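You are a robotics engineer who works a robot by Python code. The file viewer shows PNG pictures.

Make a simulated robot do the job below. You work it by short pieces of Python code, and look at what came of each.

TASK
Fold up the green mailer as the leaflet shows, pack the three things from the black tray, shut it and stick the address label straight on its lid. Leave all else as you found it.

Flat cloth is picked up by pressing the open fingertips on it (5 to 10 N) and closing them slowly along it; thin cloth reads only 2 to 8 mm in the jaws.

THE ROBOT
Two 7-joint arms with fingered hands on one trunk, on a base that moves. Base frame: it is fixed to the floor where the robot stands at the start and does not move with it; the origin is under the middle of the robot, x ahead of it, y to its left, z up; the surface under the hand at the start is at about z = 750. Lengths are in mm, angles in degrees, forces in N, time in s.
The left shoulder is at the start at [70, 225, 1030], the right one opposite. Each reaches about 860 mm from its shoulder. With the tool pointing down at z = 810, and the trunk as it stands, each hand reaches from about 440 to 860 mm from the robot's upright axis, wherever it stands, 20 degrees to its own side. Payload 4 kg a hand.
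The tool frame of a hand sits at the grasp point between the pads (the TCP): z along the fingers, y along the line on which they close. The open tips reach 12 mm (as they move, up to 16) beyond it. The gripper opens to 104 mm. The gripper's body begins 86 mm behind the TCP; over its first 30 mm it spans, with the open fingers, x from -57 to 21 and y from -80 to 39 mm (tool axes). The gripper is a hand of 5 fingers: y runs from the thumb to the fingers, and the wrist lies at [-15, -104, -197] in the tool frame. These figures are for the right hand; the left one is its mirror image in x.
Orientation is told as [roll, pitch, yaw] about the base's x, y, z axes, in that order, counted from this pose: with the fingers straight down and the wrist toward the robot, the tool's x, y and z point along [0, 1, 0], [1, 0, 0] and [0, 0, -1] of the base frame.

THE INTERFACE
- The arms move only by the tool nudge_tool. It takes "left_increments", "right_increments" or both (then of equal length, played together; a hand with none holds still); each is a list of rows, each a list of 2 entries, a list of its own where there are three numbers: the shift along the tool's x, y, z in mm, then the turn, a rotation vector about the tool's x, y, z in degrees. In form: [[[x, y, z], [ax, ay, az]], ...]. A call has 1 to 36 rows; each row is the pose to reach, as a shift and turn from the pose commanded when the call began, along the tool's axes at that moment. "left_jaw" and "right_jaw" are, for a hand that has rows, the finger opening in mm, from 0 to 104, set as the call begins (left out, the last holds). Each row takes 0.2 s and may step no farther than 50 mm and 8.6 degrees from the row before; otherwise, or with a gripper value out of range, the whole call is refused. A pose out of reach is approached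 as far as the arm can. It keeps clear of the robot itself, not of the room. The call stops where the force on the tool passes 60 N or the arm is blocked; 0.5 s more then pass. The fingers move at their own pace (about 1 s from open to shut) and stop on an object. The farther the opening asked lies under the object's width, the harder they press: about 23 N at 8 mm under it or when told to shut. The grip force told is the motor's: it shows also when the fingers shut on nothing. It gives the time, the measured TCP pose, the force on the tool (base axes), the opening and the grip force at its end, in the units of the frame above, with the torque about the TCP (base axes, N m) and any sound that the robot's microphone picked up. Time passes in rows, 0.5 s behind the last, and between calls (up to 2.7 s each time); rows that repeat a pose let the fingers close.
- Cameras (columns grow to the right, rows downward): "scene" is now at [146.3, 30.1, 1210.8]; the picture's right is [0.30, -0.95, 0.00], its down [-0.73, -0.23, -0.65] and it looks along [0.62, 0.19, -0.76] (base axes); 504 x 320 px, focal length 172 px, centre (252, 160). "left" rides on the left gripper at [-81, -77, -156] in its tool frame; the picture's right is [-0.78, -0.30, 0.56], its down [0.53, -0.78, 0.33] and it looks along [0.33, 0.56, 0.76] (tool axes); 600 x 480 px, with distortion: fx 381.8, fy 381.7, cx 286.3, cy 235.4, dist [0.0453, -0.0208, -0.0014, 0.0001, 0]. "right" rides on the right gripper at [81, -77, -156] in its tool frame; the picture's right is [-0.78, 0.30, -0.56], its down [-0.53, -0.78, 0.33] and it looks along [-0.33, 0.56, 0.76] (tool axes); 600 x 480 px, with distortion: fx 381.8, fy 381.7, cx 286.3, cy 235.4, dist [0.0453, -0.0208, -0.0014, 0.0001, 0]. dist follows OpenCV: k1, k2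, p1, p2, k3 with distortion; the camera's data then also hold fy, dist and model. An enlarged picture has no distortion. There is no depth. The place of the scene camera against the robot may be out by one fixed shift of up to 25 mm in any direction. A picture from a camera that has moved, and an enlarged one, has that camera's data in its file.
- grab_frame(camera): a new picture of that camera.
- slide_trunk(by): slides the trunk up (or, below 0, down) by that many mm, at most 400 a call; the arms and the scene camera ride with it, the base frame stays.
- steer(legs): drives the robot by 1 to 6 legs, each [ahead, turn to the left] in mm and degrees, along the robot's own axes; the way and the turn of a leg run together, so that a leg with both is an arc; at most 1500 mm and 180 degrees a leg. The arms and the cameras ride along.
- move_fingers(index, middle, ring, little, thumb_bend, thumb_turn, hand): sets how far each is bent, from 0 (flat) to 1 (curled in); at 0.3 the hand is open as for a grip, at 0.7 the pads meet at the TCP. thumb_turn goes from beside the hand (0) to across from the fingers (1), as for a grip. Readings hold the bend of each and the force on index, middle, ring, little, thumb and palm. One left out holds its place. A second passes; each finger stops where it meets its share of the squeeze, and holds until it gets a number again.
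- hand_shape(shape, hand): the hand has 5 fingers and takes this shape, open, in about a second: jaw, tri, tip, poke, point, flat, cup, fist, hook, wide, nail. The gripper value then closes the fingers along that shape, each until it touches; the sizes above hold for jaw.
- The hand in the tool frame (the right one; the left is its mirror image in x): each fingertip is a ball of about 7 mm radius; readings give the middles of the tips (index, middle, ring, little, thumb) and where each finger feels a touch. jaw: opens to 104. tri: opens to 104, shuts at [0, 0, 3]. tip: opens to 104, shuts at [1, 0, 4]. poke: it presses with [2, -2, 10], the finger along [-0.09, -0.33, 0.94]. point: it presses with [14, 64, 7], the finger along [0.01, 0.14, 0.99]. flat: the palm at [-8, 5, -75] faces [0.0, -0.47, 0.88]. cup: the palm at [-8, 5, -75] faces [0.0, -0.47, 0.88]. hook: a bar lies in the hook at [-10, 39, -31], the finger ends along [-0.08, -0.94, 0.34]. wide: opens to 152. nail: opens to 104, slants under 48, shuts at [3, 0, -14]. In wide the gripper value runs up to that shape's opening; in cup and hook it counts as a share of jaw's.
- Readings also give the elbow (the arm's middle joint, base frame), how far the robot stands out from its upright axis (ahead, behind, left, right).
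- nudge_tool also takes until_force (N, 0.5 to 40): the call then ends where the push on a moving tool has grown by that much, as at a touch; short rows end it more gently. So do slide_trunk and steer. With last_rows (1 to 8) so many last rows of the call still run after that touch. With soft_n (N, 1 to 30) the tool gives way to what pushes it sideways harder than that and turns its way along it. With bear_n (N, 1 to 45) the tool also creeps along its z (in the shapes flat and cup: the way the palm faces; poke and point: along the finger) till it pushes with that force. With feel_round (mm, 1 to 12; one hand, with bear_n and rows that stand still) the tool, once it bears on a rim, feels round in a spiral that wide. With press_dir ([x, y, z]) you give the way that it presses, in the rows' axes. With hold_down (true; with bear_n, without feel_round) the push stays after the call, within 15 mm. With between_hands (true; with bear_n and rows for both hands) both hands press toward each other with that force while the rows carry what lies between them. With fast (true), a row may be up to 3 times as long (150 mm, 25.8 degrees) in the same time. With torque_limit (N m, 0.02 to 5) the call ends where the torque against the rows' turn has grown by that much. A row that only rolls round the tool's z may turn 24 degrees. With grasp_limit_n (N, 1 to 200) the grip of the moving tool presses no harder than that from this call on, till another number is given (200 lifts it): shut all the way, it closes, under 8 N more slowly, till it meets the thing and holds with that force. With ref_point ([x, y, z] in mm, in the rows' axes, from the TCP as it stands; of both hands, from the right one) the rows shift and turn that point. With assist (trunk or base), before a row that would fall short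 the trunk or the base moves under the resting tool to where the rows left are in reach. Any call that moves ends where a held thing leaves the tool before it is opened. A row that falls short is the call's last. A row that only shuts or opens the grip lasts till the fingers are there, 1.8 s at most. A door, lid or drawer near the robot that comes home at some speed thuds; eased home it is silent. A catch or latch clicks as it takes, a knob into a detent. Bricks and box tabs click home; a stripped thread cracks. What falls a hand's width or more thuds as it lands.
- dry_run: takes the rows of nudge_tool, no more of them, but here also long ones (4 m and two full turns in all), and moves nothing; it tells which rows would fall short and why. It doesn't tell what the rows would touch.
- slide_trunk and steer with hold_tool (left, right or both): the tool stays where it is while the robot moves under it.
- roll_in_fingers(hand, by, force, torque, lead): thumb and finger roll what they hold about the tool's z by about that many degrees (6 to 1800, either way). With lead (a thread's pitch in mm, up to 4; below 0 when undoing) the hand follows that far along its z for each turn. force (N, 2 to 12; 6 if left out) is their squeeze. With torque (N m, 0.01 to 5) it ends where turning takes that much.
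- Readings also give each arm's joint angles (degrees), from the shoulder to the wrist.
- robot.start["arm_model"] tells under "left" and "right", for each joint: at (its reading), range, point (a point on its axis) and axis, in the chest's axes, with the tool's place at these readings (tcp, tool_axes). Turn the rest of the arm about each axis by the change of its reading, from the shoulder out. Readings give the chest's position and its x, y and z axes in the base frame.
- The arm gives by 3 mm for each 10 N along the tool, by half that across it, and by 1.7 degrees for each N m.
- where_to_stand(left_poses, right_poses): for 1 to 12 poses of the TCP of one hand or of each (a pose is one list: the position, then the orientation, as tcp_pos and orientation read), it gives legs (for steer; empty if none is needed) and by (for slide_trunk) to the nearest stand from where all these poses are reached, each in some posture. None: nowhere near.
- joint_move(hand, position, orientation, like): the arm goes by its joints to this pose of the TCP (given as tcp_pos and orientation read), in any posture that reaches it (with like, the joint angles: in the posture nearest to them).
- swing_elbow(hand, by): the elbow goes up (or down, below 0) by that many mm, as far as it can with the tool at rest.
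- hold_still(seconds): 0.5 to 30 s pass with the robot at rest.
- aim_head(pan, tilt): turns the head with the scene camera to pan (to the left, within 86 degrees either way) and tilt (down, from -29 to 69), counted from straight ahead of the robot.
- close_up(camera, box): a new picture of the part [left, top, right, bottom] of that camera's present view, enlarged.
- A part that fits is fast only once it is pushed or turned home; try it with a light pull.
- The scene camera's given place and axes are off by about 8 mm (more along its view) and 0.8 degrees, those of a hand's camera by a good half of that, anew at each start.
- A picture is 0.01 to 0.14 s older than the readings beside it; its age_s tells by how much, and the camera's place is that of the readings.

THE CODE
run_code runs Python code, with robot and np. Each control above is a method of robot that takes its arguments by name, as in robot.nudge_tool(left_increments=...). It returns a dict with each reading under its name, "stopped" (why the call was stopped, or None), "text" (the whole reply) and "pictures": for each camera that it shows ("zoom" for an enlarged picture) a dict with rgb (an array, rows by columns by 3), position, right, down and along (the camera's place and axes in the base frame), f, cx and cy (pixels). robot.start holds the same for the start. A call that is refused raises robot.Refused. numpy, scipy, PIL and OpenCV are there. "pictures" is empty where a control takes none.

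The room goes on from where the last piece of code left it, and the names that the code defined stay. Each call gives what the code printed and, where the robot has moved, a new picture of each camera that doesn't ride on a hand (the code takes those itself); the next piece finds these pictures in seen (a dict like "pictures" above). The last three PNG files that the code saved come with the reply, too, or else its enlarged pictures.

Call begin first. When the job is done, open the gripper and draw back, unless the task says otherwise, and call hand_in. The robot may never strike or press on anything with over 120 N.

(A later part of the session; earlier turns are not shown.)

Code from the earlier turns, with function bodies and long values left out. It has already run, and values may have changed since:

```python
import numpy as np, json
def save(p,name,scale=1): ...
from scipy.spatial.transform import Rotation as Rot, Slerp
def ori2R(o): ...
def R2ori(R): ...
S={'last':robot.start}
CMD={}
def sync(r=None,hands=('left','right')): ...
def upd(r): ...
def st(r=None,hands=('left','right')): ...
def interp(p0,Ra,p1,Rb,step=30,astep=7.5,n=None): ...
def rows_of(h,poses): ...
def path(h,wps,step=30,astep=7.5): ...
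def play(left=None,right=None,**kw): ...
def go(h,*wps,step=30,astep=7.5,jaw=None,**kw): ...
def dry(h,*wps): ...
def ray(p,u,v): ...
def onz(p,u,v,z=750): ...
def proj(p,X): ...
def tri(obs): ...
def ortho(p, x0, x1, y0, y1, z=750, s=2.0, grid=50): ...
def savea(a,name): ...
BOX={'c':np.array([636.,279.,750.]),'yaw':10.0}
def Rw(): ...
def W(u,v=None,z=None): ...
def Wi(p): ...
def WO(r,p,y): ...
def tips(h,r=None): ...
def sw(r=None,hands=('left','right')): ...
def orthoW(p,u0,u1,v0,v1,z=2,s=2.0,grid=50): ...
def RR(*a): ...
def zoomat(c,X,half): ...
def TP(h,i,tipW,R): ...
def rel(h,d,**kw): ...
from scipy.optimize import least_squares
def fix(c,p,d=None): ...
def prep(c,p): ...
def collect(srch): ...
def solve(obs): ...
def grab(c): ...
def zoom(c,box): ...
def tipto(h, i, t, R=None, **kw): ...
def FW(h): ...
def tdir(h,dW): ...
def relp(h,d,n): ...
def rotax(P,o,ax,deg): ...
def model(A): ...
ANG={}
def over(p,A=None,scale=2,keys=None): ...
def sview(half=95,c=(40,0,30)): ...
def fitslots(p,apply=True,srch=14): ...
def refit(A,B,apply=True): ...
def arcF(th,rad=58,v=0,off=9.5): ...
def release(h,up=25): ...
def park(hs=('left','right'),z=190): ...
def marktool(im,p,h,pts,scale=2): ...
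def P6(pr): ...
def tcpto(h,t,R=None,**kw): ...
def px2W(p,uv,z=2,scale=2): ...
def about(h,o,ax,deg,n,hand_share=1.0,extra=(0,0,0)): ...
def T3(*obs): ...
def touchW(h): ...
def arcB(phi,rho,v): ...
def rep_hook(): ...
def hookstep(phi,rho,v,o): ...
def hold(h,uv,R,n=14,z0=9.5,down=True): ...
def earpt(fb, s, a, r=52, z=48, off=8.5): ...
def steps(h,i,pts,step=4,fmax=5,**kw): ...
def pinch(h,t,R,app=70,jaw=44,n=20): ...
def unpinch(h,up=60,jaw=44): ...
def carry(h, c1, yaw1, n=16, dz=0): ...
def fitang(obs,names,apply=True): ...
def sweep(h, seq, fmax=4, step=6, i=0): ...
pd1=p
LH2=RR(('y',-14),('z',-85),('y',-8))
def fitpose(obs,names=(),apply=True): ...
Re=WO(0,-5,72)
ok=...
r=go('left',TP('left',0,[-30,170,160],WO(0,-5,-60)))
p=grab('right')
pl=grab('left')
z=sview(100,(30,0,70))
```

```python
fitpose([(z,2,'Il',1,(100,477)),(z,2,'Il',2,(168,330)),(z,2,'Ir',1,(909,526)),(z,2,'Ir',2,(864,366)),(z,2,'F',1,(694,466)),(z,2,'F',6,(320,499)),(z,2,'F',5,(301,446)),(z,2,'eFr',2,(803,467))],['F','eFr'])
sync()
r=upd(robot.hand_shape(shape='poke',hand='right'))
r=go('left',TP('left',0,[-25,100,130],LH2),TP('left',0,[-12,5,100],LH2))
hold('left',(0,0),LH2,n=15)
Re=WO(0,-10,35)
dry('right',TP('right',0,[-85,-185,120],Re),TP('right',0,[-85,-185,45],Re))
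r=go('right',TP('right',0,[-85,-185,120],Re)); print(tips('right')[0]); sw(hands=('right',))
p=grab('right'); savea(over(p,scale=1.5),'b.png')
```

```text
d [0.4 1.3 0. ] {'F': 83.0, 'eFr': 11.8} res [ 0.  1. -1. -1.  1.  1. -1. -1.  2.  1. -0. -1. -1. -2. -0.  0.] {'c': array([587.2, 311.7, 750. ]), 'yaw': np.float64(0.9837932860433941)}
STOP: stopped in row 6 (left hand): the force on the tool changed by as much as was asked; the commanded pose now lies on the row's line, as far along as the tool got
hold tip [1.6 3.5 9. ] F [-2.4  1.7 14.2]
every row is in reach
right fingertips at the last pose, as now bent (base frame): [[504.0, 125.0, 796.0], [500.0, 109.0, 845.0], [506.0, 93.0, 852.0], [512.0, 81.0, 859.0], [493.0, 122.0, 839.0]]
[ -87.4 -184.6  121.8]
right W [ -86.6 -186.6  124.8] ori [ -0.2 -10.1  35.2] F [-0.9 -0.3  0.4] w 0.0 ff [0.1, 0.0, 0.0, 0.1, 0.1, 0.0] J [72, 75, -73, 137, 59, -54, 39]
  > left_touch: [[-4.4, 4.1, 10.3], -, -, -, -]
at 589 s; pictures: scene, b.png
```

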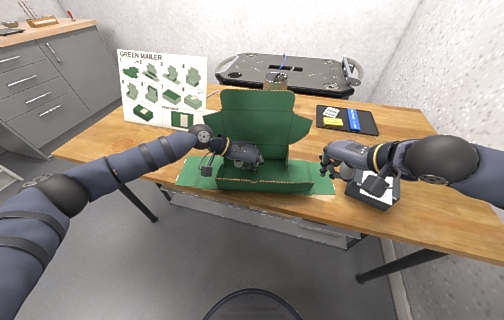

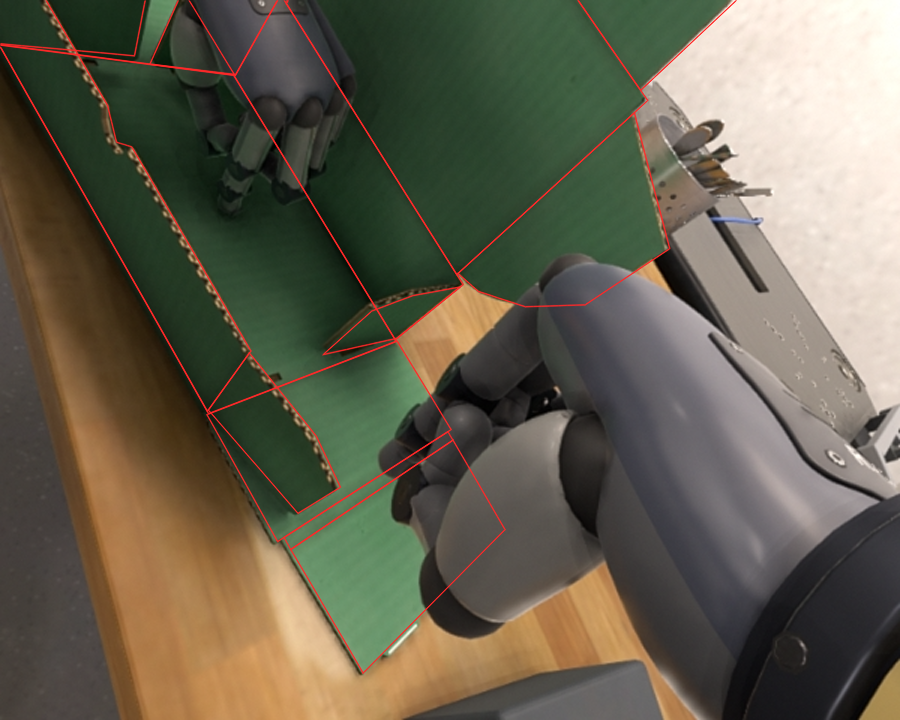

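```python
r=tipto('right',0,[-95,-172,85],step=12); print(tips('right')[0])
r=rel('right',[0,0,-42],step=5,until_force=3); print(tips('right')[0],r['right_finger forces'],r['right_joint angles'])
if not r['stopped']:
    ok=sweep('right',[(earpt(-1,-1,a,r=54,z=43)+[-2,0,0],WO(0,-10,y)) for a,y in ((8,35),(20,35),(32,38),(46,44),(60,50),(75,55),(90,60),(104,60),(117,60),(128,60))],fmax=3.5)
    if ok:
        r=upd(robot.hold_still(seconds=4)); print(r['right_finger forces'])
        ok=sweep('right',[(earpt(-1,-1,a,r=54,z=43),WO(0,-10,y)) for a,y in ((110,60),(92,60),(74,55))])
ANG['eFr']=93
p=grab('right'); savea(over(p,scale=1.5),'b.png')
z=sview(100,(30,-60,70)); savea(over(z),'c.png')
```

```text
[ -94.6 -171.6   82.8]
[ -93.4 -171.1   43.8] [0.1, 0.1, 0.1, 0.0, 0.0, 0.0] [59.8, 71.5, -77.9, 135.7, 38.9, -48.1, 47.1]
[ -75.6 -169.8   41.6] [0.3 0.2 0.1] [0.0, 0.1, 0.0, 0.1, 0.0, 0.1]
[ -66.1 -169.8   44.6] [-1.   0.   0.6] [0.6, 0.0, 0.0, 0.0, 0.0, 0.1]
[ -51.7 -163.4   41. ] [-0.8 -0.2 -0.3] [1.1, 0.0, 0.0, 0.0, 0.1, 0.1]
[ -45.4 -161.1   44.8] [-1.  -1.1  0.6] [1.4, 0.0, 0.1, 0.0, 0.0, 0.0]
[ -35.3 -150.4   44.6] [-0.9 -1.4 -0.5] [0.8, 0.0, 0.0, 0.0, 0.0, 0.0]
[ -24.5 -136.9   43.2] [-0.3 -1.9 -0.8] [1.1, 0.0, 0.1, 0.1, 0.0, 0.0]
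[ -19.5 -120.7   42. ] [ 1.2 -1.1  0.6] [0.9, 0.0, 0.0, 0.1, 0.0, 0.0]
[ -24.7 -115.9   43.9] [ 0.6 -0.5  1.2] [1.1, 0.1, 0.1, 0.1, 0.0, 0.1]
[-22.3 -95.5  43.8] [ 0.5 -0.4  0.3] [0.9, 0.0, 0.0, 0.0, 0.1, 0.0]
[-26.2 -88.6  43.3] [ 0.6 -0.7  0.5] [1.2, 0.0, 0.0, 0.0, 0.1, 0.1]
[0.7, 0.0, 0.0, 0.0, 0.0, 0.0]
[ -17.8 -101.2   40.8] [0.1 0.4 0.2] [0.3, 0.0, 0.1, 0.1, 0.0, 0.0]
[ -19.6 -121.6   44.3] [-0.8  0.  -0.1] [0.0, 0.0, 0.0, 0.0, 0.1, 0.0]
[ -24.9 -138.7   44. ] [-0.4 -0.2  0.7] [0.1, 0.1, 0.0, 0.0, 0.0, 0.1]
at 612 s; pictures: scene, b.png, c.png
```

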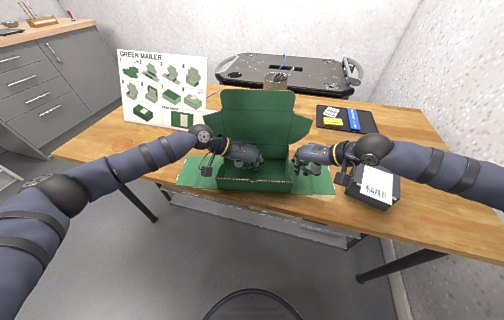

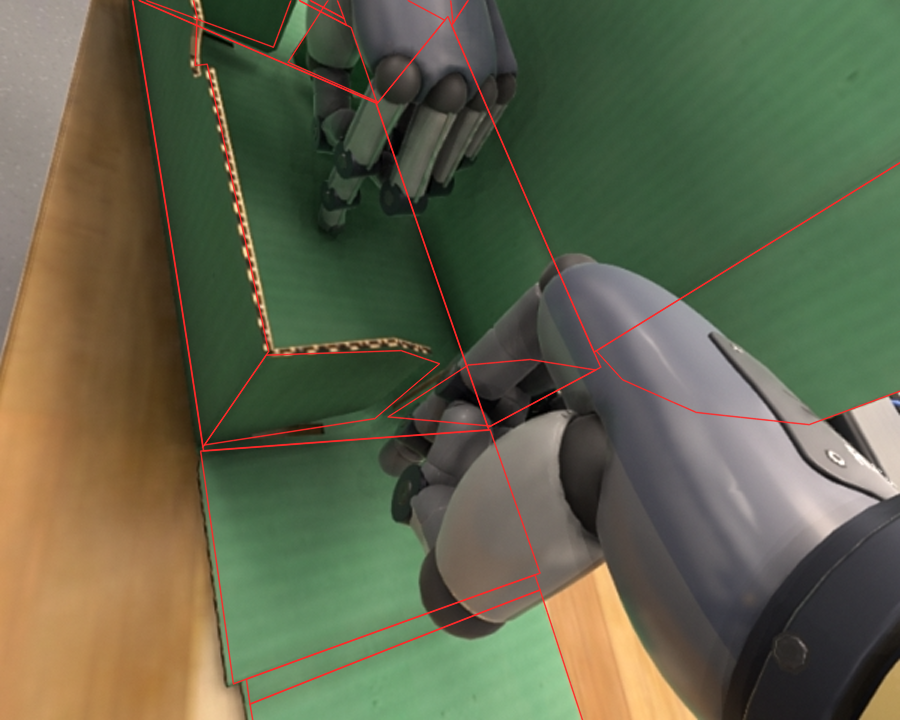

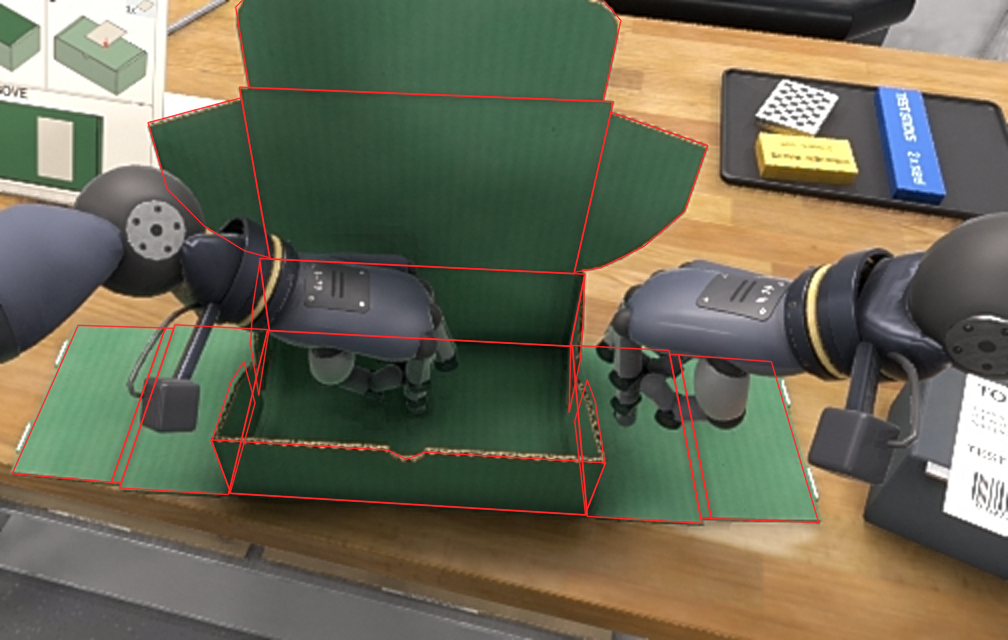

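```python
ANG['eFr']=97
r=go('right',TP('right',0,[-30,-150,110],WO(0,-10,55)),TP('right',0,[-40,-200,190],WO(0,-20,30)),step=20)
release('left',30); r=rel('left',[-15,0,70],step=12); r=go('left',TP('left',0,[-30,150,150],WO(0,-5,-70)))
r=upd(robot.hand_shape(shape='tri',hand='left'))
Rq=RR(('z',-86),('y',-20))
r=go('left',(W(-5,112,125),Rq),jaw=40); r=upd(robot.hold_still(seconds=0.5))
p=grab('left'); savea(over(p,scale=1.5),'a.png'); print(tips('left'))
dry('left',(W(24,111.5,48),Rq))
Rl=WO(0,-45,15)
dry('right',TP('right',0,[30,-30,195],Rl),TP('right',0,[170,-30,160],Rl))
```

```text
NOTE left off by 10.9
[[ -9.3  84.4 119. ]
 [  6.9  86.  124.7]
 [  0.5 121.9 186.3]
 [  8.5 124.1 195.1]
 [ -4.5 141.  121.7]]
every row is in reach
left fingertips at the last pose, as now bent (base frame): [[606.0, 396.0, 792.0], [622.0, 398.0, 798.0], [614.0, 432.0, 859.0], [622.0, 435.0, 868.0], [609.0, 452.0, 794.0]]
every row is in reach
right fingertips at the last pose, as now bent (base frame): [[757.0, 284.0, 911.0], [722.0, 263.0, 943.0], [719.0, 245.0, 947.0], [717.0, 231.0, 951.0], [723.0, 279.0, 940.0]]
at 622 s; pictures: scene, a.png
```

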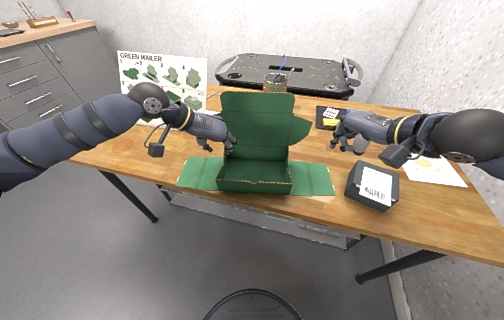

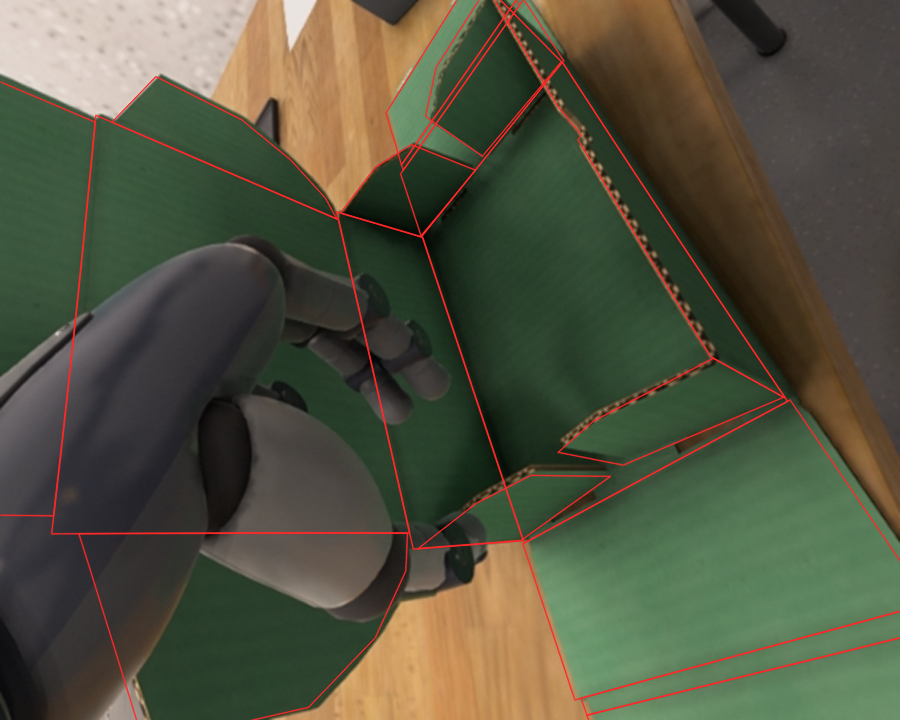

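```python
r=go('left',(W(24,111,48),Rq),step=6,until_force=4); print(r['left_finger forces'],tips('left')[[0,1,4]])
if not r['stopped']:
    r=play(left=[CMD['left']]*3,left_jaw=14); r=play(left=[CMD['left']]*5,left_jaw=0,grasp_limit_n=22); sw(hands=('left',))
    r=rel('left',[-2,0,-7],step=1,until_force=5); sw(hands=('left',))
r=go('right',TP('right',0,[30,-30,195],Rl)); print(tips('right')[0])
def lidpt(b,rad=128,v=-30,off=8):
    # ball in front of the lid, lid leaning back by b degrees
    t=np.radians(b); return np.array([74+rad*np.sin(t)-off*np.cos(t),v,72.7+rad*np.cos(t)+off*np.sin(t)])
ok=sweep('right',[(lidpt(b),Rl) for b in (-8,0,8,16,24,32)],fmax=2.5); sw()
z=sview(120,(60,0,110)); savea(over(z,dict(ANG,B=90,lid=-32)),'c.png')
```

```text
[0.0, 0.1, 0.0, 0.1, 0.0, 0.1] [[ 20.3  82.9  42.4]
 [ 36.4  84.5  48.1]
 [ 25.  139.5  45.1]]
left W [ 24.9 111.5  48.3] ori [ 19.6  -1.4 -86.3] F [ 0.   0.  -0.3] w 1.0 ff [10.4, 8.2, 0.0, 0.0, 18.4, 0.0] J [73, 42, -80, 94, 92, -49, -52]
  > left_touch: [[-4.3, 2.3, 4.1], [12.0, 0.4, 3.3], -, -, [2.3, -1.8, 1.9]]
left W [ 23.  111.   42.6] ori [ 19.7  -1.4 -86.4] F [ 0.1 -0.1  2.9] w 0.0 ff [9.4, 12.0, 0.0, 0.1, 21.3, 0.0] J [72, 43, -80, 95, 91, -49, -52]
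  > left_touch: [[-9.1, 0.9, 3.5], [4.8, -1.1, 2.7], -, -, [-0.6, -2.6, 2.5]]
[ 27.9 -29.9 197.1]
[ 48.7 -30.7 198.9] [-0.7  0.6 -1. ] [0.0, 0.5, 0.1, 0.0, 0.0, 0.0]
[ 64.3 -29.8 199.9] [ 0.1 -0.2 -0.5] [0.0, 0.6, 0.0, 0.0, 0.0, 0.1]
[ 84.9 -30.4 201. ] [-0.2 -0.2  0.1] [0.1, 0.5, 0.0, 0.0, 0.0, 0.1]
[ 99.9 -28.2 199.1] [-0.6  0.3  0.1] [0.2, 0.3, 0.0, 0.1, 0.0, 0.1]
[119.2 -31.5 191.7] [-0.5  0.2 -0.7] [0.4, 0.3, 0.0, 0.1, 0.1, 0.0]
[136.3 -30.5 186.9] [-0.5  0.1 -0.3] [0.5, 0.0, 0.1, 0.0, 0.0, 0.1]
left W [ 22.9 111.9  41. ] ori [ 19.5  -1.4 -86.3] F [-0.1  0.   2.1] w 0.0 ff [10.9, 8.9, 0.0, 0.0, 20.2, 0.0] J [72, 42, -80, 94, 91, -49, -52]
right W [133.6 -33.  187.6] ori [ -0.6 -45.1  15.6] F [-0.5  0.1 -0.3] w 0.0 ff [0.5, 0.0, 0.1, 0.0, 0.0, 0.1] J [70, 34, -77, 106, -2, -60, 78]
  > left_touch: [[-10.3, 1.8, 3.8], [8.8, -0.4, 4.9], -, -, [-0.2, -2.1, 2.2]]
  > right_touch: [[5.1, 5.4, 12.1], -, -, -, -]
at 642 s; pictures: scene, c.png
```

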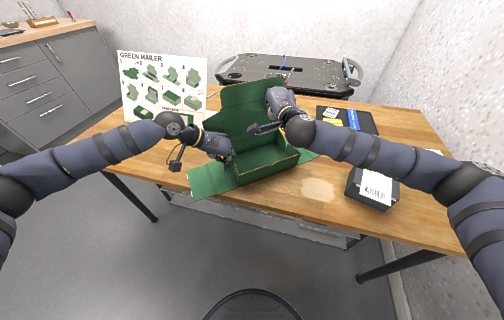

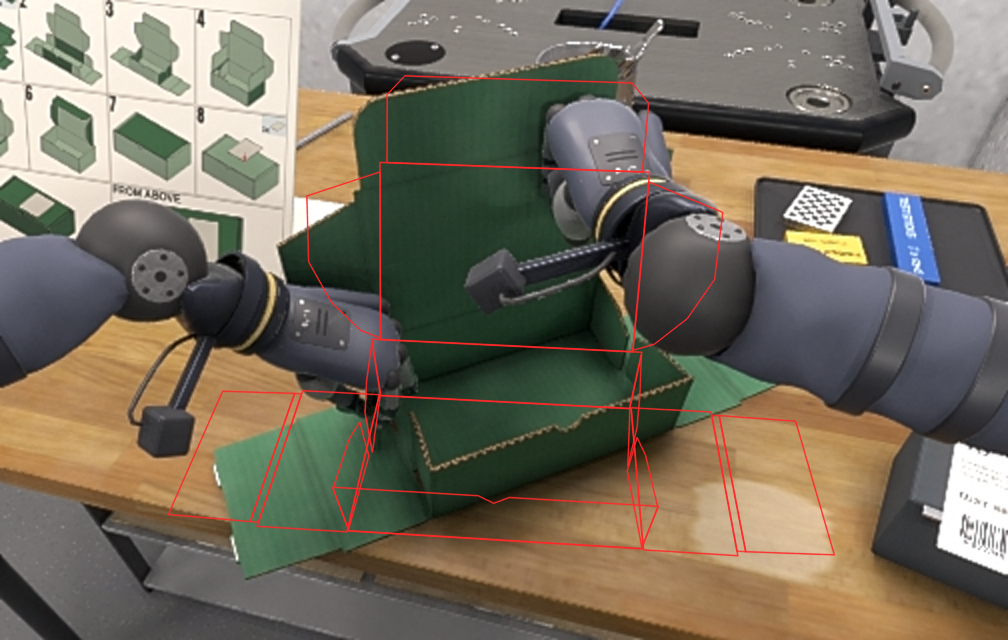

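```python
r=go('right',TP('right',0,[20,-60,210],Rl),TP('right',0,[-20,-200,220],WO(0,-20,30)),step=15)
r=upd(robot.hand_shape(shape='point',hand='right'))
r=rel('left',[0,0,3],step=1)
r=play(left=about('left',[73,115.3,0],[0,0,1],-24,12)); sw(hands=('left',))
z=sview(120,(40,0,70)); savea(over(z),'c.png'); p=grab('right'); savea(over(p,scale=1.5),'b.png')
```

```text
left W [ 26.  132.4  45.6] ori [  19.8   -1.6 -110.5] F [ 0.3 -0.3  0.4] w 0.0 ff [10.4, 7.3, 0.0, 0.1, 18.1, 0.6] J [70, 39, -73, 81, 110, -67, -89]
  > left_touch: [[-9.3, 1.5, 4.0], [9.3, 0.3, 4.4], -, -, [1.1, -2.4, 2.8]]
at 652 s; pictures: scene, c.png, b.png
```

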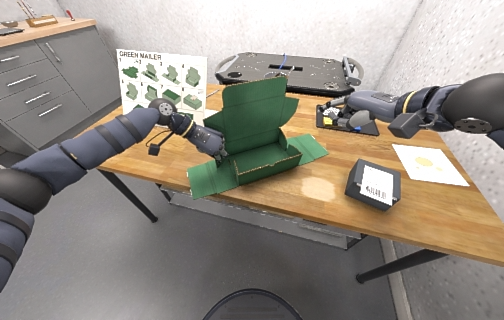

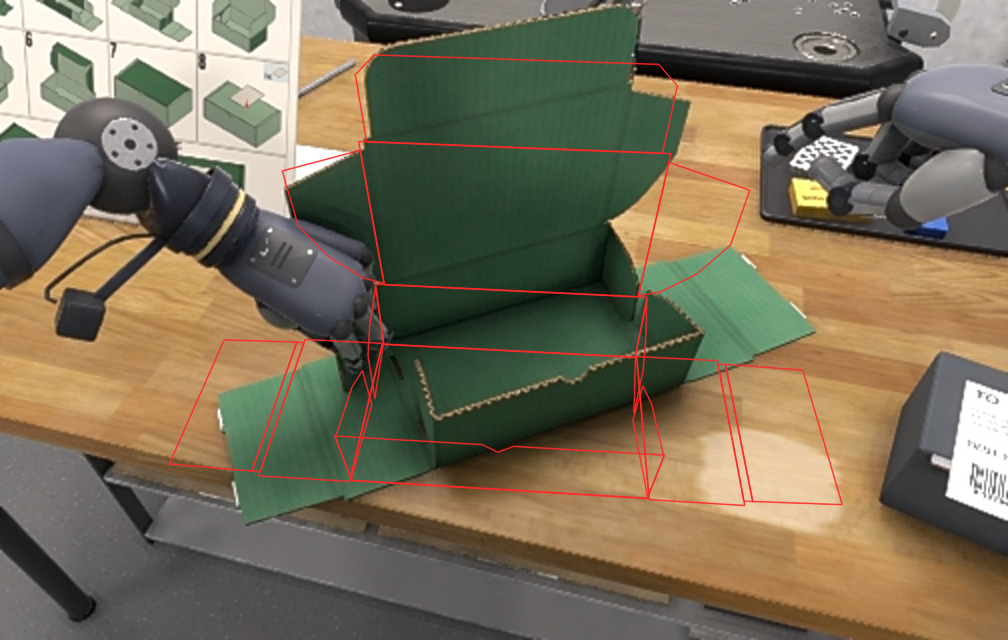

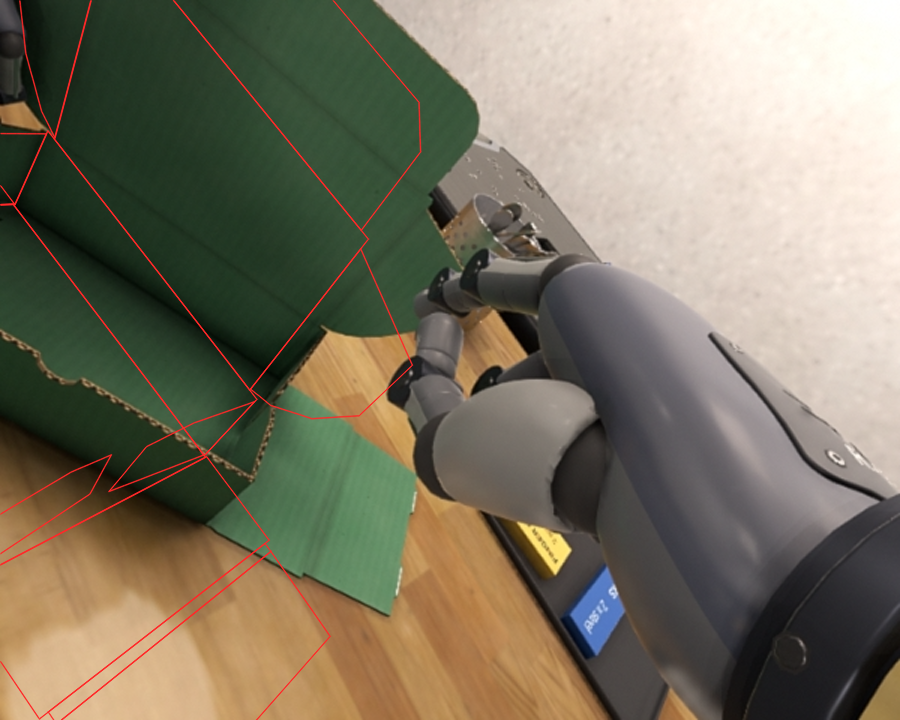

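```python
BOX0=dict(c=BOX['c'].copy(),yaw=BOX['yaw']); hinge0=W(73,115.3,0); print(hinge0)
fitpose([(z,2,'Il',1,(247,523)),(z,2,'Il',2,(219,396)),(z,2,'Ir',1,(815,331)),(z,2,'Ir',2,(735,248)),(z,2,'F',1,(703,332)),(z,2,'F',5,(434,418)),(z,2,'wr',4,(689,102)),(z,2,'wl',4,(285,190)),(z,2,'B',1,(611,221)),(p,1.5,'Ir',1,(388,615)),(p,1.5,'B',1,(324,327))],['F','B','lid'])
print(W(73,115.3,0)); print(tips('left')[[0,1,4]])
savea(over(z),'c.png')
r=upd(robot.hand_shape(shape='tri',hand='right'))
Rf=WO(0,-7,0)
dry('right',(W(-80,-50,130),Rf),(W(-80,-50,52),Rf))
```

```text
[658.2 428.2 750. ]
d [ 60.9 -18.3  26.5] {'F': 84.9, 'B': 87.8, 'lid': 8.2} res [-1.  2. -1. -2.  1.  2. -6. -1.  1. -1. -1.  0.  1. -2. -1.  1. -1. -0.  0.  1.  4.  3.] {'c': array([648.1, 293.3, 750. ]), 'yaw': np.float64(27.48740426699159)}
[659.7 429.3 750. ]
[[ 28.3 152.9  39.3]
 [ 41.1 139.8  45.5]
 [ 42.5 154.1  43.2]]
every row is in reach
right fingertips at the last pose, as now bent (base frame): [[647.0, 247.0, 807.0], [656.0, 231.0, 806.0], [598.0, 183.0, 858.0], [602.0, 173.0, 864.0], [547.0, 186.0, 794.0]]
at 653 s; pictures: scene, c.png
```

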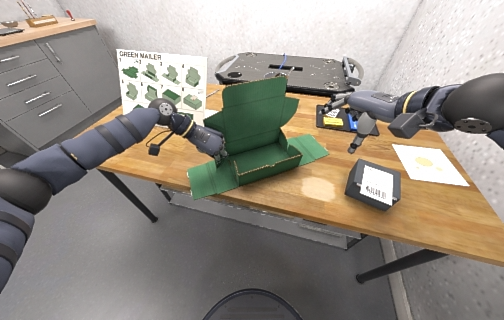

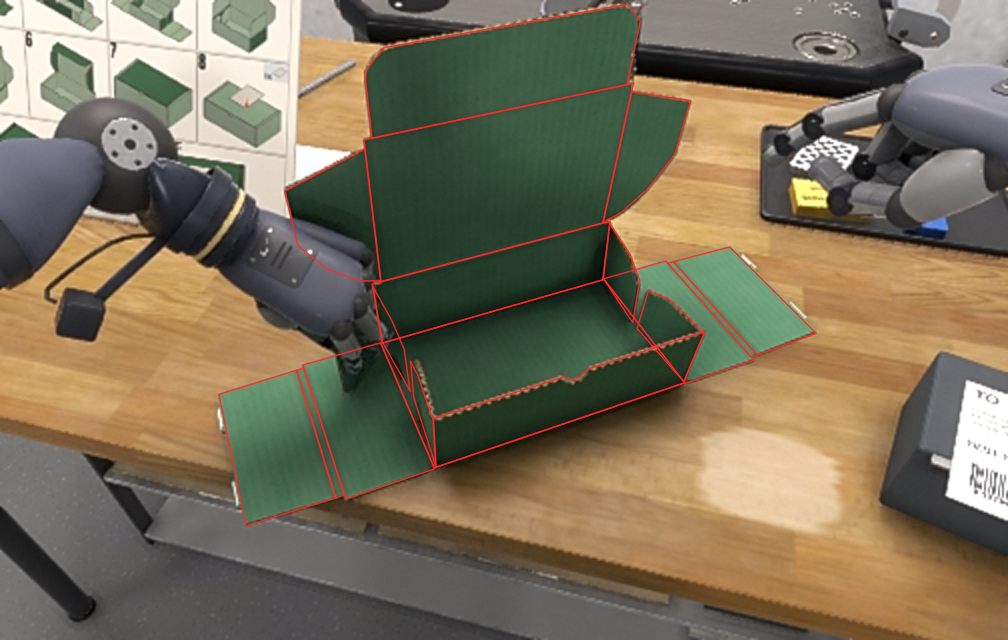

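```python
def pinch(h,t,R,app=70,jaw=44,n=20):
    r=go(h,(W(t[0],t[1],t[2]+app),R),jaw=jaw); sync(hands=(h,))
    r=go(h,(W(t),R),step=6,until_force=4); print('open forces',r[h+'_finger forces'],Wi(r[h+'_tcp_pos']))
    if r['stopped'] and Wi(r[h+'_tcp_pos'])[2]>t[2]+4: raise Exception('touched on the way down')
    e=np.array(t,float)-Wi(r[h+'_tcp_pos'])
    if np.linalg.norm(e)>1: r=rel(h,e)
    r=play(**{h:[CMD[h]]*3,h+'_jaw':14}); r=play(**{h:[CMD[h]]*5,h+'_jaw':0},grasp_limit_n=n); sw(hands=(h,)); return r
r=go('right',(W(-110,-150,170),Rf))
pinch('right',[-79,-70,52],Rf)
HG=[73,115.3,0]
r=play(left=about('left',HG,[0,0,1],24,12),right=about('right',HG,[0,0,1],-17,12)); sw()
BOX['c']=W(HG)+Rot.from_euler('z',-17,degrees=True).as_matrix()@(BOX['c']-W(HG)); BOX['yaw']-=17
r=play(left=about('left',HG,[0,0,1],46,16)); sw(); print(tips('left')[[0,1,4]])
r=upd(robot.hold_still(seconds=4))
pa=grab('left'); savea(over(pa,dict(ANG,eBl=128),scale=1.5),'a.png')
r=play(left=about('left',HG,[0,0,1],-36,12)); sw(); print(tips('left')[[0,1,4]])
z=sview(120,(40,0,70)); savea(over(z),'c.png')
```

```text
open forces [0.1, 0.1, 0.0, 0.0, 0.0, 0.0] [-81.6 -69.4  52.1]
right W [-78.  -69.   51.3] ori [-0.1 -6.9  0.1] F [0.5 0.9 0.4] w 0.0 ff [10.0, 9.8, 0.0, 0.0, 19.5, 0.0] J [74, 49, -84, 114, 44, -57, 52]
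  > left_touch: [[-9.5, 1.5, 4.4], [12.8, -0.1, 2.8], -, -, [1.2, -1.7, 1.6]]
  > right_touch: [[4.0, 0.4, 4.2], [-13.5, -0.5, 2.8], -, -, [-0.2, -2.9, 3.1]]
left W [ 24.8 131.8  44.7] ori [  19.8   -1.4 -112.8] F [0.3 1.3 0.7] w 0.0 ff [10.8, 7.6, 0.0, 0.1, 19.9, 0.1] J [72, 42, -79, 95, 91, -49, -51]
right W [-126.8  -18.3   52.3] ori [ -0.  -7. -17.] F [-0.5 -1.  -0.2] w 0.0 ff [13.6, 7.4, 0.0, 0.0, 21.2, 0.1] J [70, 43, -84, 127, 31, -84, 80]
  > left_touch: [[-9.4, 1.2, 4.3], [8.9, -0.3, 2.3], -, -, [-0.4, -2.0, 3.8]]
  > right_touch: [[11.3, 0.1, 4.1], [-7.1, -0.7, 3.0], -, -, [2.1, -3.3, 2.7]]
left W [35.  80.6 44.1] ori [ 20.   -1.4 -49.8] F [-1.3  0.3  1.3] w 0.0 ff [10.6, 8.9, 0.0, 0.0, 20.4, 0.0] J [72, 31, -82, 102, 41, -65, 25]
right W [-78.7 -71.   52.4] ori [ 0.  -7.  -0.1] F [ 0.5 -1.1 -0.1] w 0.0 ff [15.4, 6.5, 0.1, 0.1, 21.7, 0.1] J [70, 43, -84, 127, 31, -84, 80]
  > left_touch: [[-4.6, 0.9, 3.8], [8.9, 0.5, 3.3], -, -, [0.3, -1.1, 1.7]]
  > right_touch: [[13.1, -0.8, 3.4], [-10.4, -0.9, 2.9], -, -, [1.9, -4.2, 3.2]]
[[35.2 74.6 39.7]
 [45.9 83.6 42.9]
 [31.5 87.3 42.4]]
left W [ 23.7 108.8  43.4] ori [ 19.9  -1.6 -85.9] F [-0.4  0.2  0.3] w 0.0 ff [10.6, 9.8, 0.1, 0.1, 20.3, 0.0] J [75, 42, -83, 99, 79, -46, -31]
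right W [-78.7 -70.7  52.4] ori [ 0.1 -7.   0. ] F [1.6 0.5 0.3] w 0.0 ff [14.2, 7.0, 0.0, 0.0, 20.5, 0.1] J [70, 43, -84, 127, 31, -83, 79]
  > left_touch: [[-11.0, -0.1, 3.0], [10.7, 0.2, 2.3], -, -, [-0.3, -3.4, 2.7]]
  > right_touch: [[9.1, 0.1, 3.9], [-10.1, -1.5, 3.0], -, -, [0.3, -3.3, 3.6]]
[[ 15.7 103.5  36.4]
 [ 35.2 104.8  45.1]
 [ 23.5 116.9  42. ]]
at 681 s; pictures: scene, a.png, c.png
```

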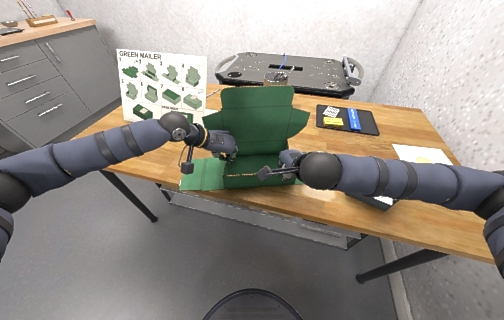

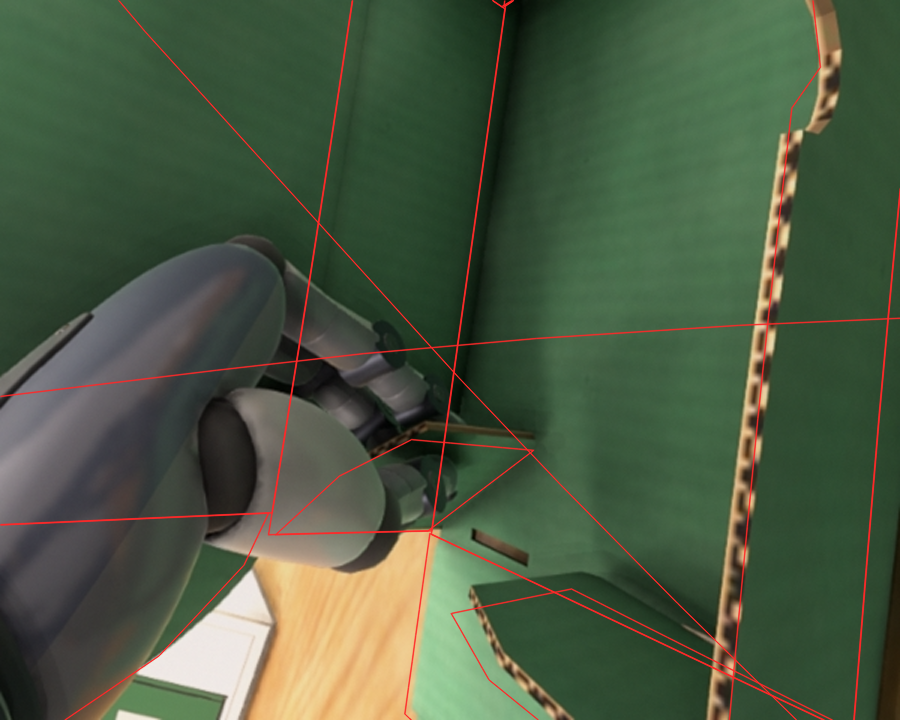

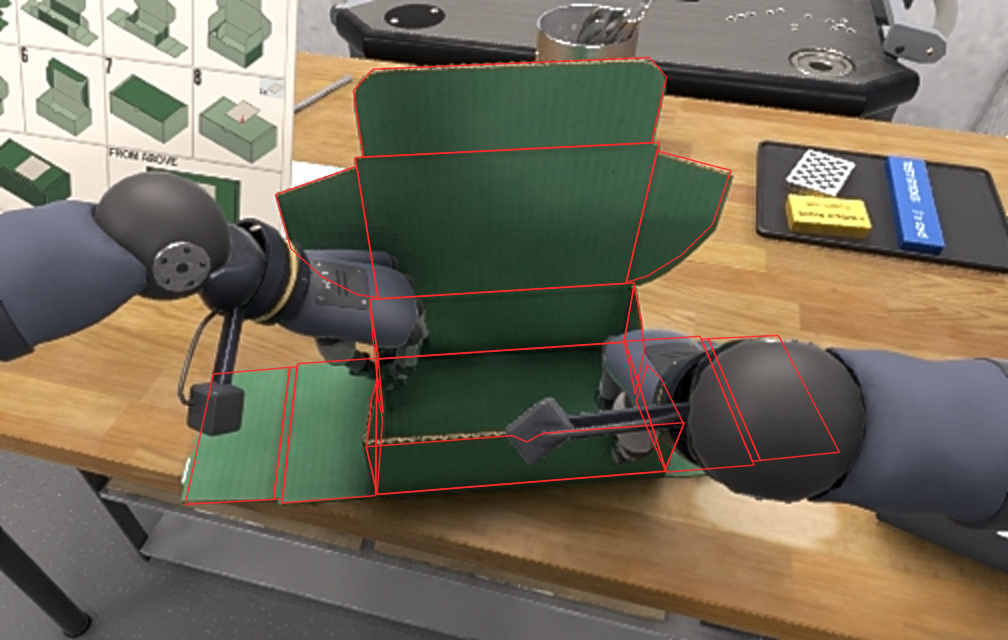

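```python
unpinch('right',up=70); r=go('right',(W(-110,-110,190),WO(0,-15,25)))
r=upd(robot.hand_shape(shape='point',hand='right'))
r=rel('left',[-1,1,-7],step=1,until_force=5); sw(hands=('left',))
Rl=WO(0,-25,38)
dry('right',TP('right',0,[25,97,203],Rl),TP('right',0,lidpt(20,v=97),Rl),TP('right',0,lidpt(45,v=97),Rl))
r=go('right',TP('right',0,[10,30,215],Rl),TP('right',0,[35,97,203],Rl)); print(tips('right')[0],r['right_finger forces'])
ok=sweep('right',[(lidpt(b,v=97),Rl) for b in (-8,0,8,16)],fmax=2.5); sw()
z=sview(120,(60,0,110)); savea(over(z,dict(ANG,B=90,lid=-16)),'c.png')
```

```text
STOP: stopped in row 7 (left hand): the force on the tool changed by as much as was asked; the commanded pose now lies on the row's line, as far along as the tool got
left W [ 22.9 110.4  42. ] ori [ 20.2  -1.6 -85.8] F [-0.1  0.5  1.5] w 0.0 ff [12.8, 9.1, 0.1, 0.0, 22.2, 0.0] J [74, 42, -83, 99, 78, -45, -31]
STOPPED: stopped in row 7 (left hand): the force on the tool changed by as much as was asked; the commanded pose now lies on the row's line, as far along as the tool got
  > left_touch: [[-11.8, 0.4, 3.9], [6.6, 0.3, 4.1], -, -, [-2.0, -2.8, 3.2]]
every row is in reach
right fingertips at the last pose, as now bent (base frame): [[748.0, 428.0, 917.0], [708.0, 347.0, 939.0], [716.0, 333.0, 943.0], [724.0, 324.0, 947.0], [718.0, 401.0, 928.0]]
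[ 34.8  98.4 201.9] [0.0, 0.0, 0.1, 0.1, 0.1, 0.0]
[ 48.6  98.  198.1] [-0.5  0.3 -0.5] [0.4, 0.0, 0.0, 0.0, 0.1, 0.1]
[ 64.1  96.8 198.7] [-0.5  0.3 -0.5] [0.9, 0.1, 0.0, 0.0, 0.0, 0.1]
[ 88.4  97.2 202.3] [-2.4  0.4  0. ] [1.1, 0.0, 0.0, 0.1, 0.0, 0.0]
[ 98.1  97.5 196.7] [-0.8  0.6  0.9] [1.3, 0.1, 0.0, 0.0, 0.1, 0.0]
left W [ 19.4 109.6  44.6] ori [ 19.8  -1.2 -85.6] F [ 0.3 -0.1  3.1] w 0.3 ff [12.4, 8.1, 0.0, 0.0, 20.8, 0.0] J [75, 42, -83, 99, 79, -46, -31]
right W [ 62.6  51.2 170.7] ori [ -0.  -25.1  38.1] F [-0.8  0.6  0.9] w 0.0 ff [1.3, 0.1, 0.0, 0.0, 0.1, 0.0] J [78, 30, -75, 98, 51, -44, 33]
  > left_touch: [[-2.2, 1.0, 3.2], [10.2, 0.3, 4.5], -, -, [3.2, -1.5, 1.4]]
  > right_touch: [[10.8, 68.4, 5.6], -, -, -, -]
at 696 s; pictures: scene, c.png
```

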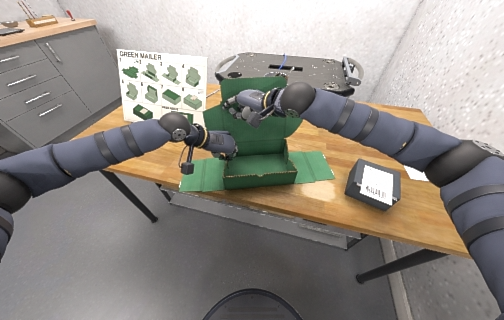

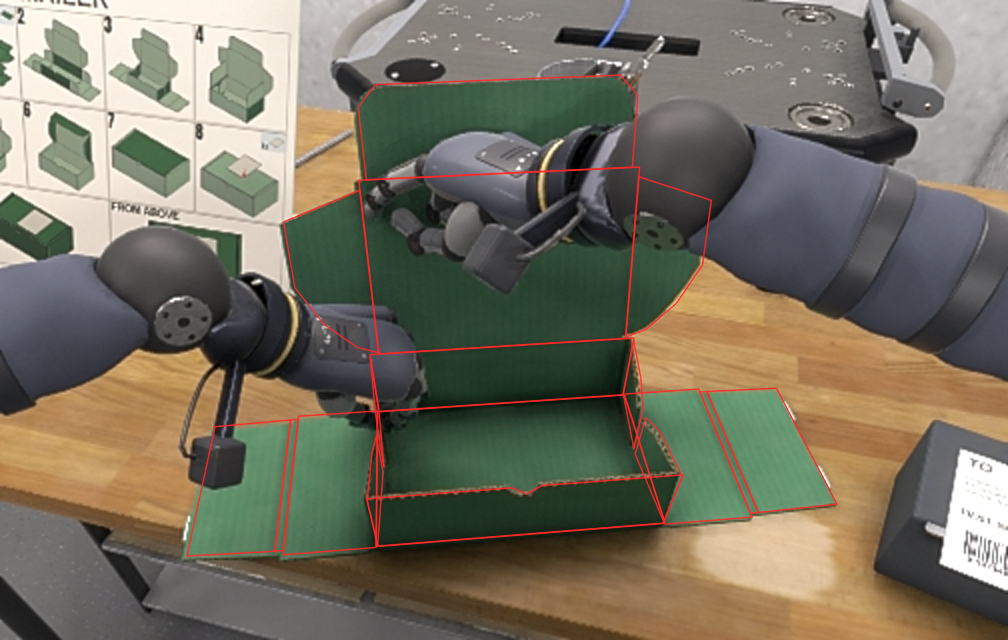

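```python
ok=sweep('right',[(lidpt(b,v=98),Rl) for b in (24,31,37,42)],fmax=2.6); sw()
z=sview(120,(60,0,110)); savea(over(z,dict(ANG,B=90,lid=-42)),'a.png')
if ok: r=upd(robot.hold_still(seconds=6)); print(r['right_finger forces'])
ok=sweep('right',[(lidpt(b,v=98),Rl) for b in (28,16,4,-8)],fmax=2.6)
r=go('right',TP('right',0,[10,30,215],Rl),TP('right',0,[-20,-170,200],WO(0,-10,45)))
z=sview(120,(60,0,110)); savea(over(z,dict(ANG,B=90,lid=-16)),'c.png'); p=grab('right'); savea(over(p,dict(ANG,B=90,lid=-16),scale=1.5),'b.png')
```

```text
[119.   96.3 193.4] [-1.3 -0.3  0.1] [1.4, 0.0, 0.0, 0.1, 0.1, 0.0]
[134.3 100.8 186.7] [-1.5 -0.7  0.2] [1.9, 0.1, 0.0, 0.0, 0.0, 0.0]
[144.2  99.5 181.6] [-1.4  0.5  2.2] [2.1, 0.1, 0.0, 0.1, 0.0, 0.0]
[152.3  95.6 172.5] [-0.8  0.8  1.5] [2.0, 0.0, 0.1, 0.0, 0.1, 0.1]
left W [ 21.2 107.1  44.4] ori [ 20.   -1.1 -86. ] F [ 2.8 -1.9  4.3] w 0.0 ff [11.0, 12.0, 0.0, 0.0, 21.4, 0.0] J [75, 42, -83, 99, 79, -46, -31]
right W [116.3  50.3 145.5] ori [ -0.2 -25.   38.3] F [-0.8  0.8  1.5] w 96.0 ff [2.0, 0.0, 0.1, 0.0, 0.1, 0.1] J [77, 24, -76, 83, 58, -37, 22]
  > left_touch: [[-8.2, 0.6, 3.6], [15.2, 1.0, 4.3], -, -, [0.9, -1.8, 2.3]]
  > right_touch: [[9.7, 68.4, 4.5], -, -, -, -]
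[1.1, 0.0, 0.0, 0.0, 0.0, 0.0]
[129.2  97.6 187.5] [ 0.1 -0.   0.2] [0.2, 0.1, 0.0, 0.0, 0.1, 0.0]
[100.9  98.6 196.9] [ 0.4  0.  -0.2] [0.0, 0.1, 0.0, 0.0, 0.0, 0.0]
[ 76.   98.7 201. ] [ 0.3 -0.2 -0.1] [0.1, 0.1, 0.1, 0.0, 0.0, 0.0]
[ 47.4  97.6 197.9] [-0.2 -1.  -0.6] [0.1, 0.1, 0.1, 0.0, 0.0, 0.0]
at 715 s; pictures: scene, a.png, c.png, b.png
```

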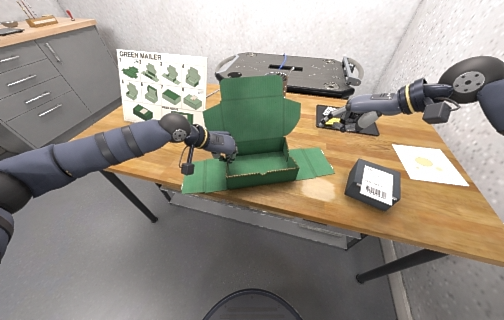

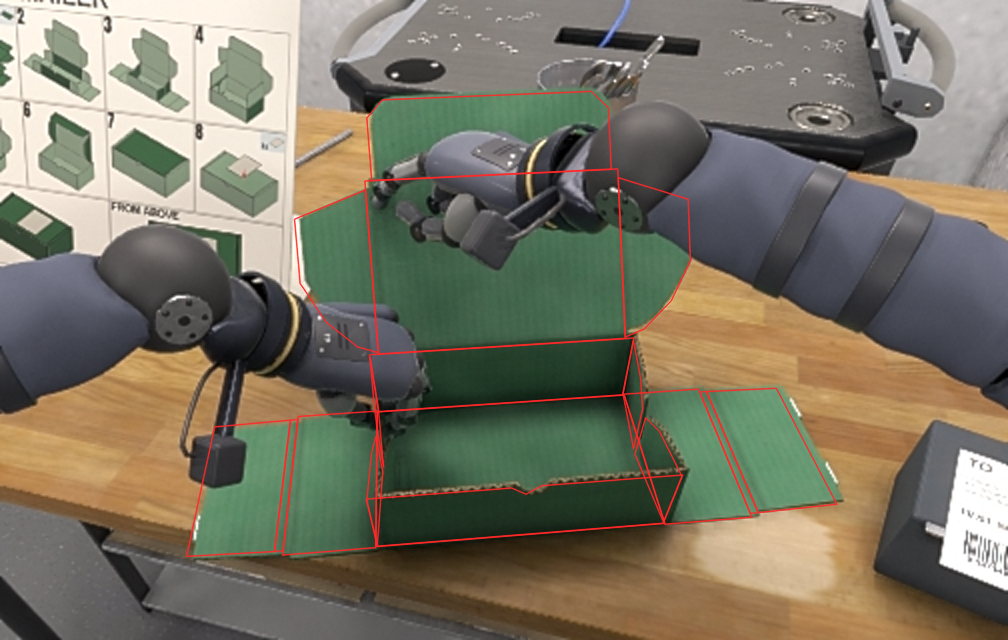

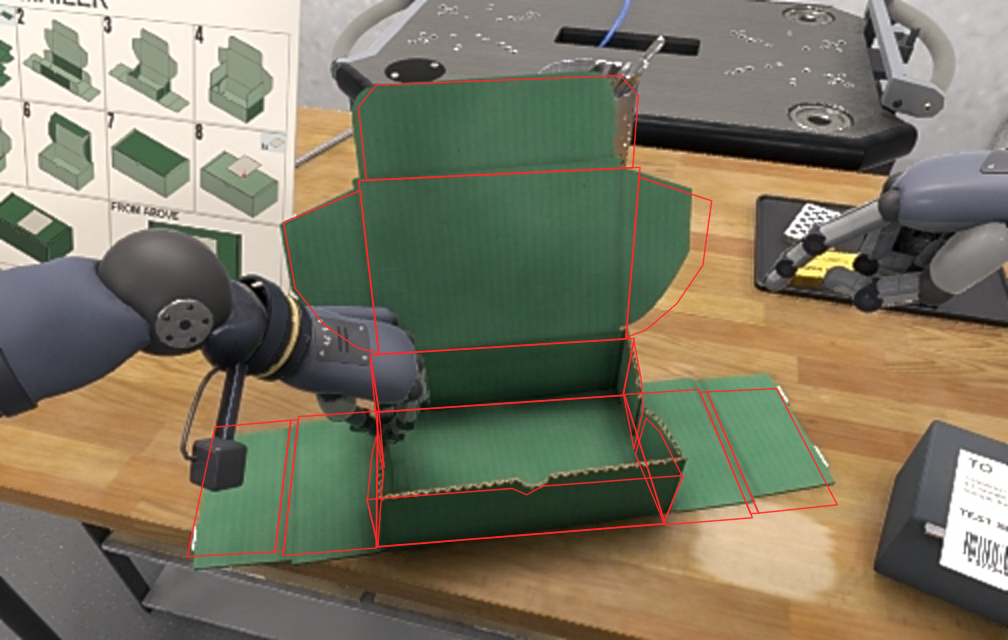

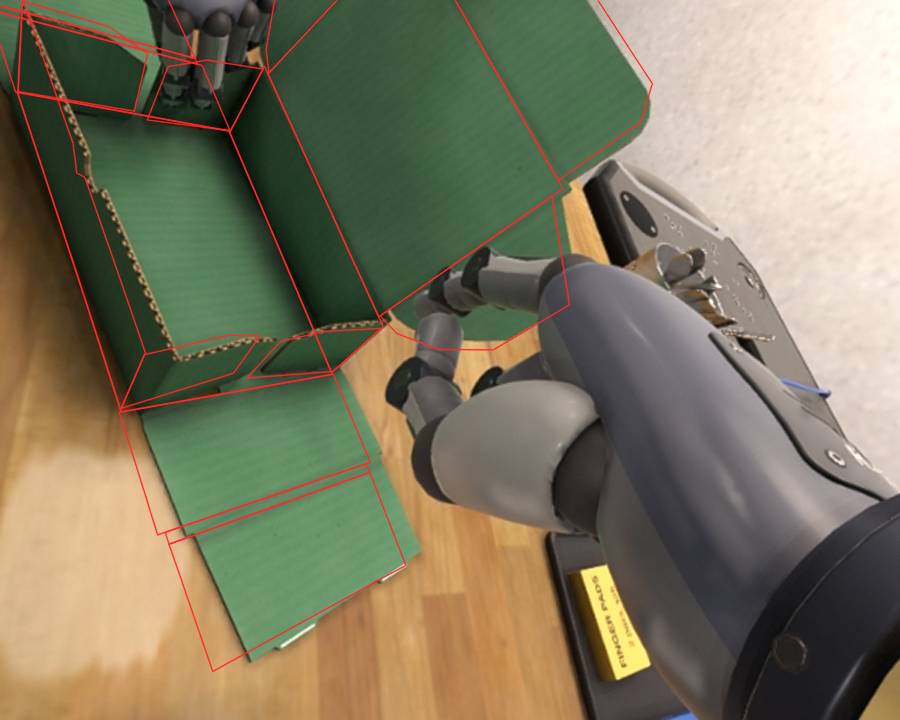

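```python
r=play(left=[CMD['left']]*5,left_jaw=36); r=upd(robot.hold_still(seconds=0.5)); sync(hands=('left',))
r=rel('left',[-20,0,65],step=10); r=go('left',(W(-40,200,150),WO(0,-5,-65))); r=upd(robot.hold_still(seconds=2))
z=sview(120,(40,0,90)); savea(over(z,keys=['x']),'c.png'); p=grab('right'); savea(over(p,scale=1.5,keys=['x']),'b.png'); pl=grab('left'); savea(over(pl,scale=1.5,keys=['x']),'a.png')
```

```text
at 723 s; pictures: scene, c.png, b.png, a.png
```

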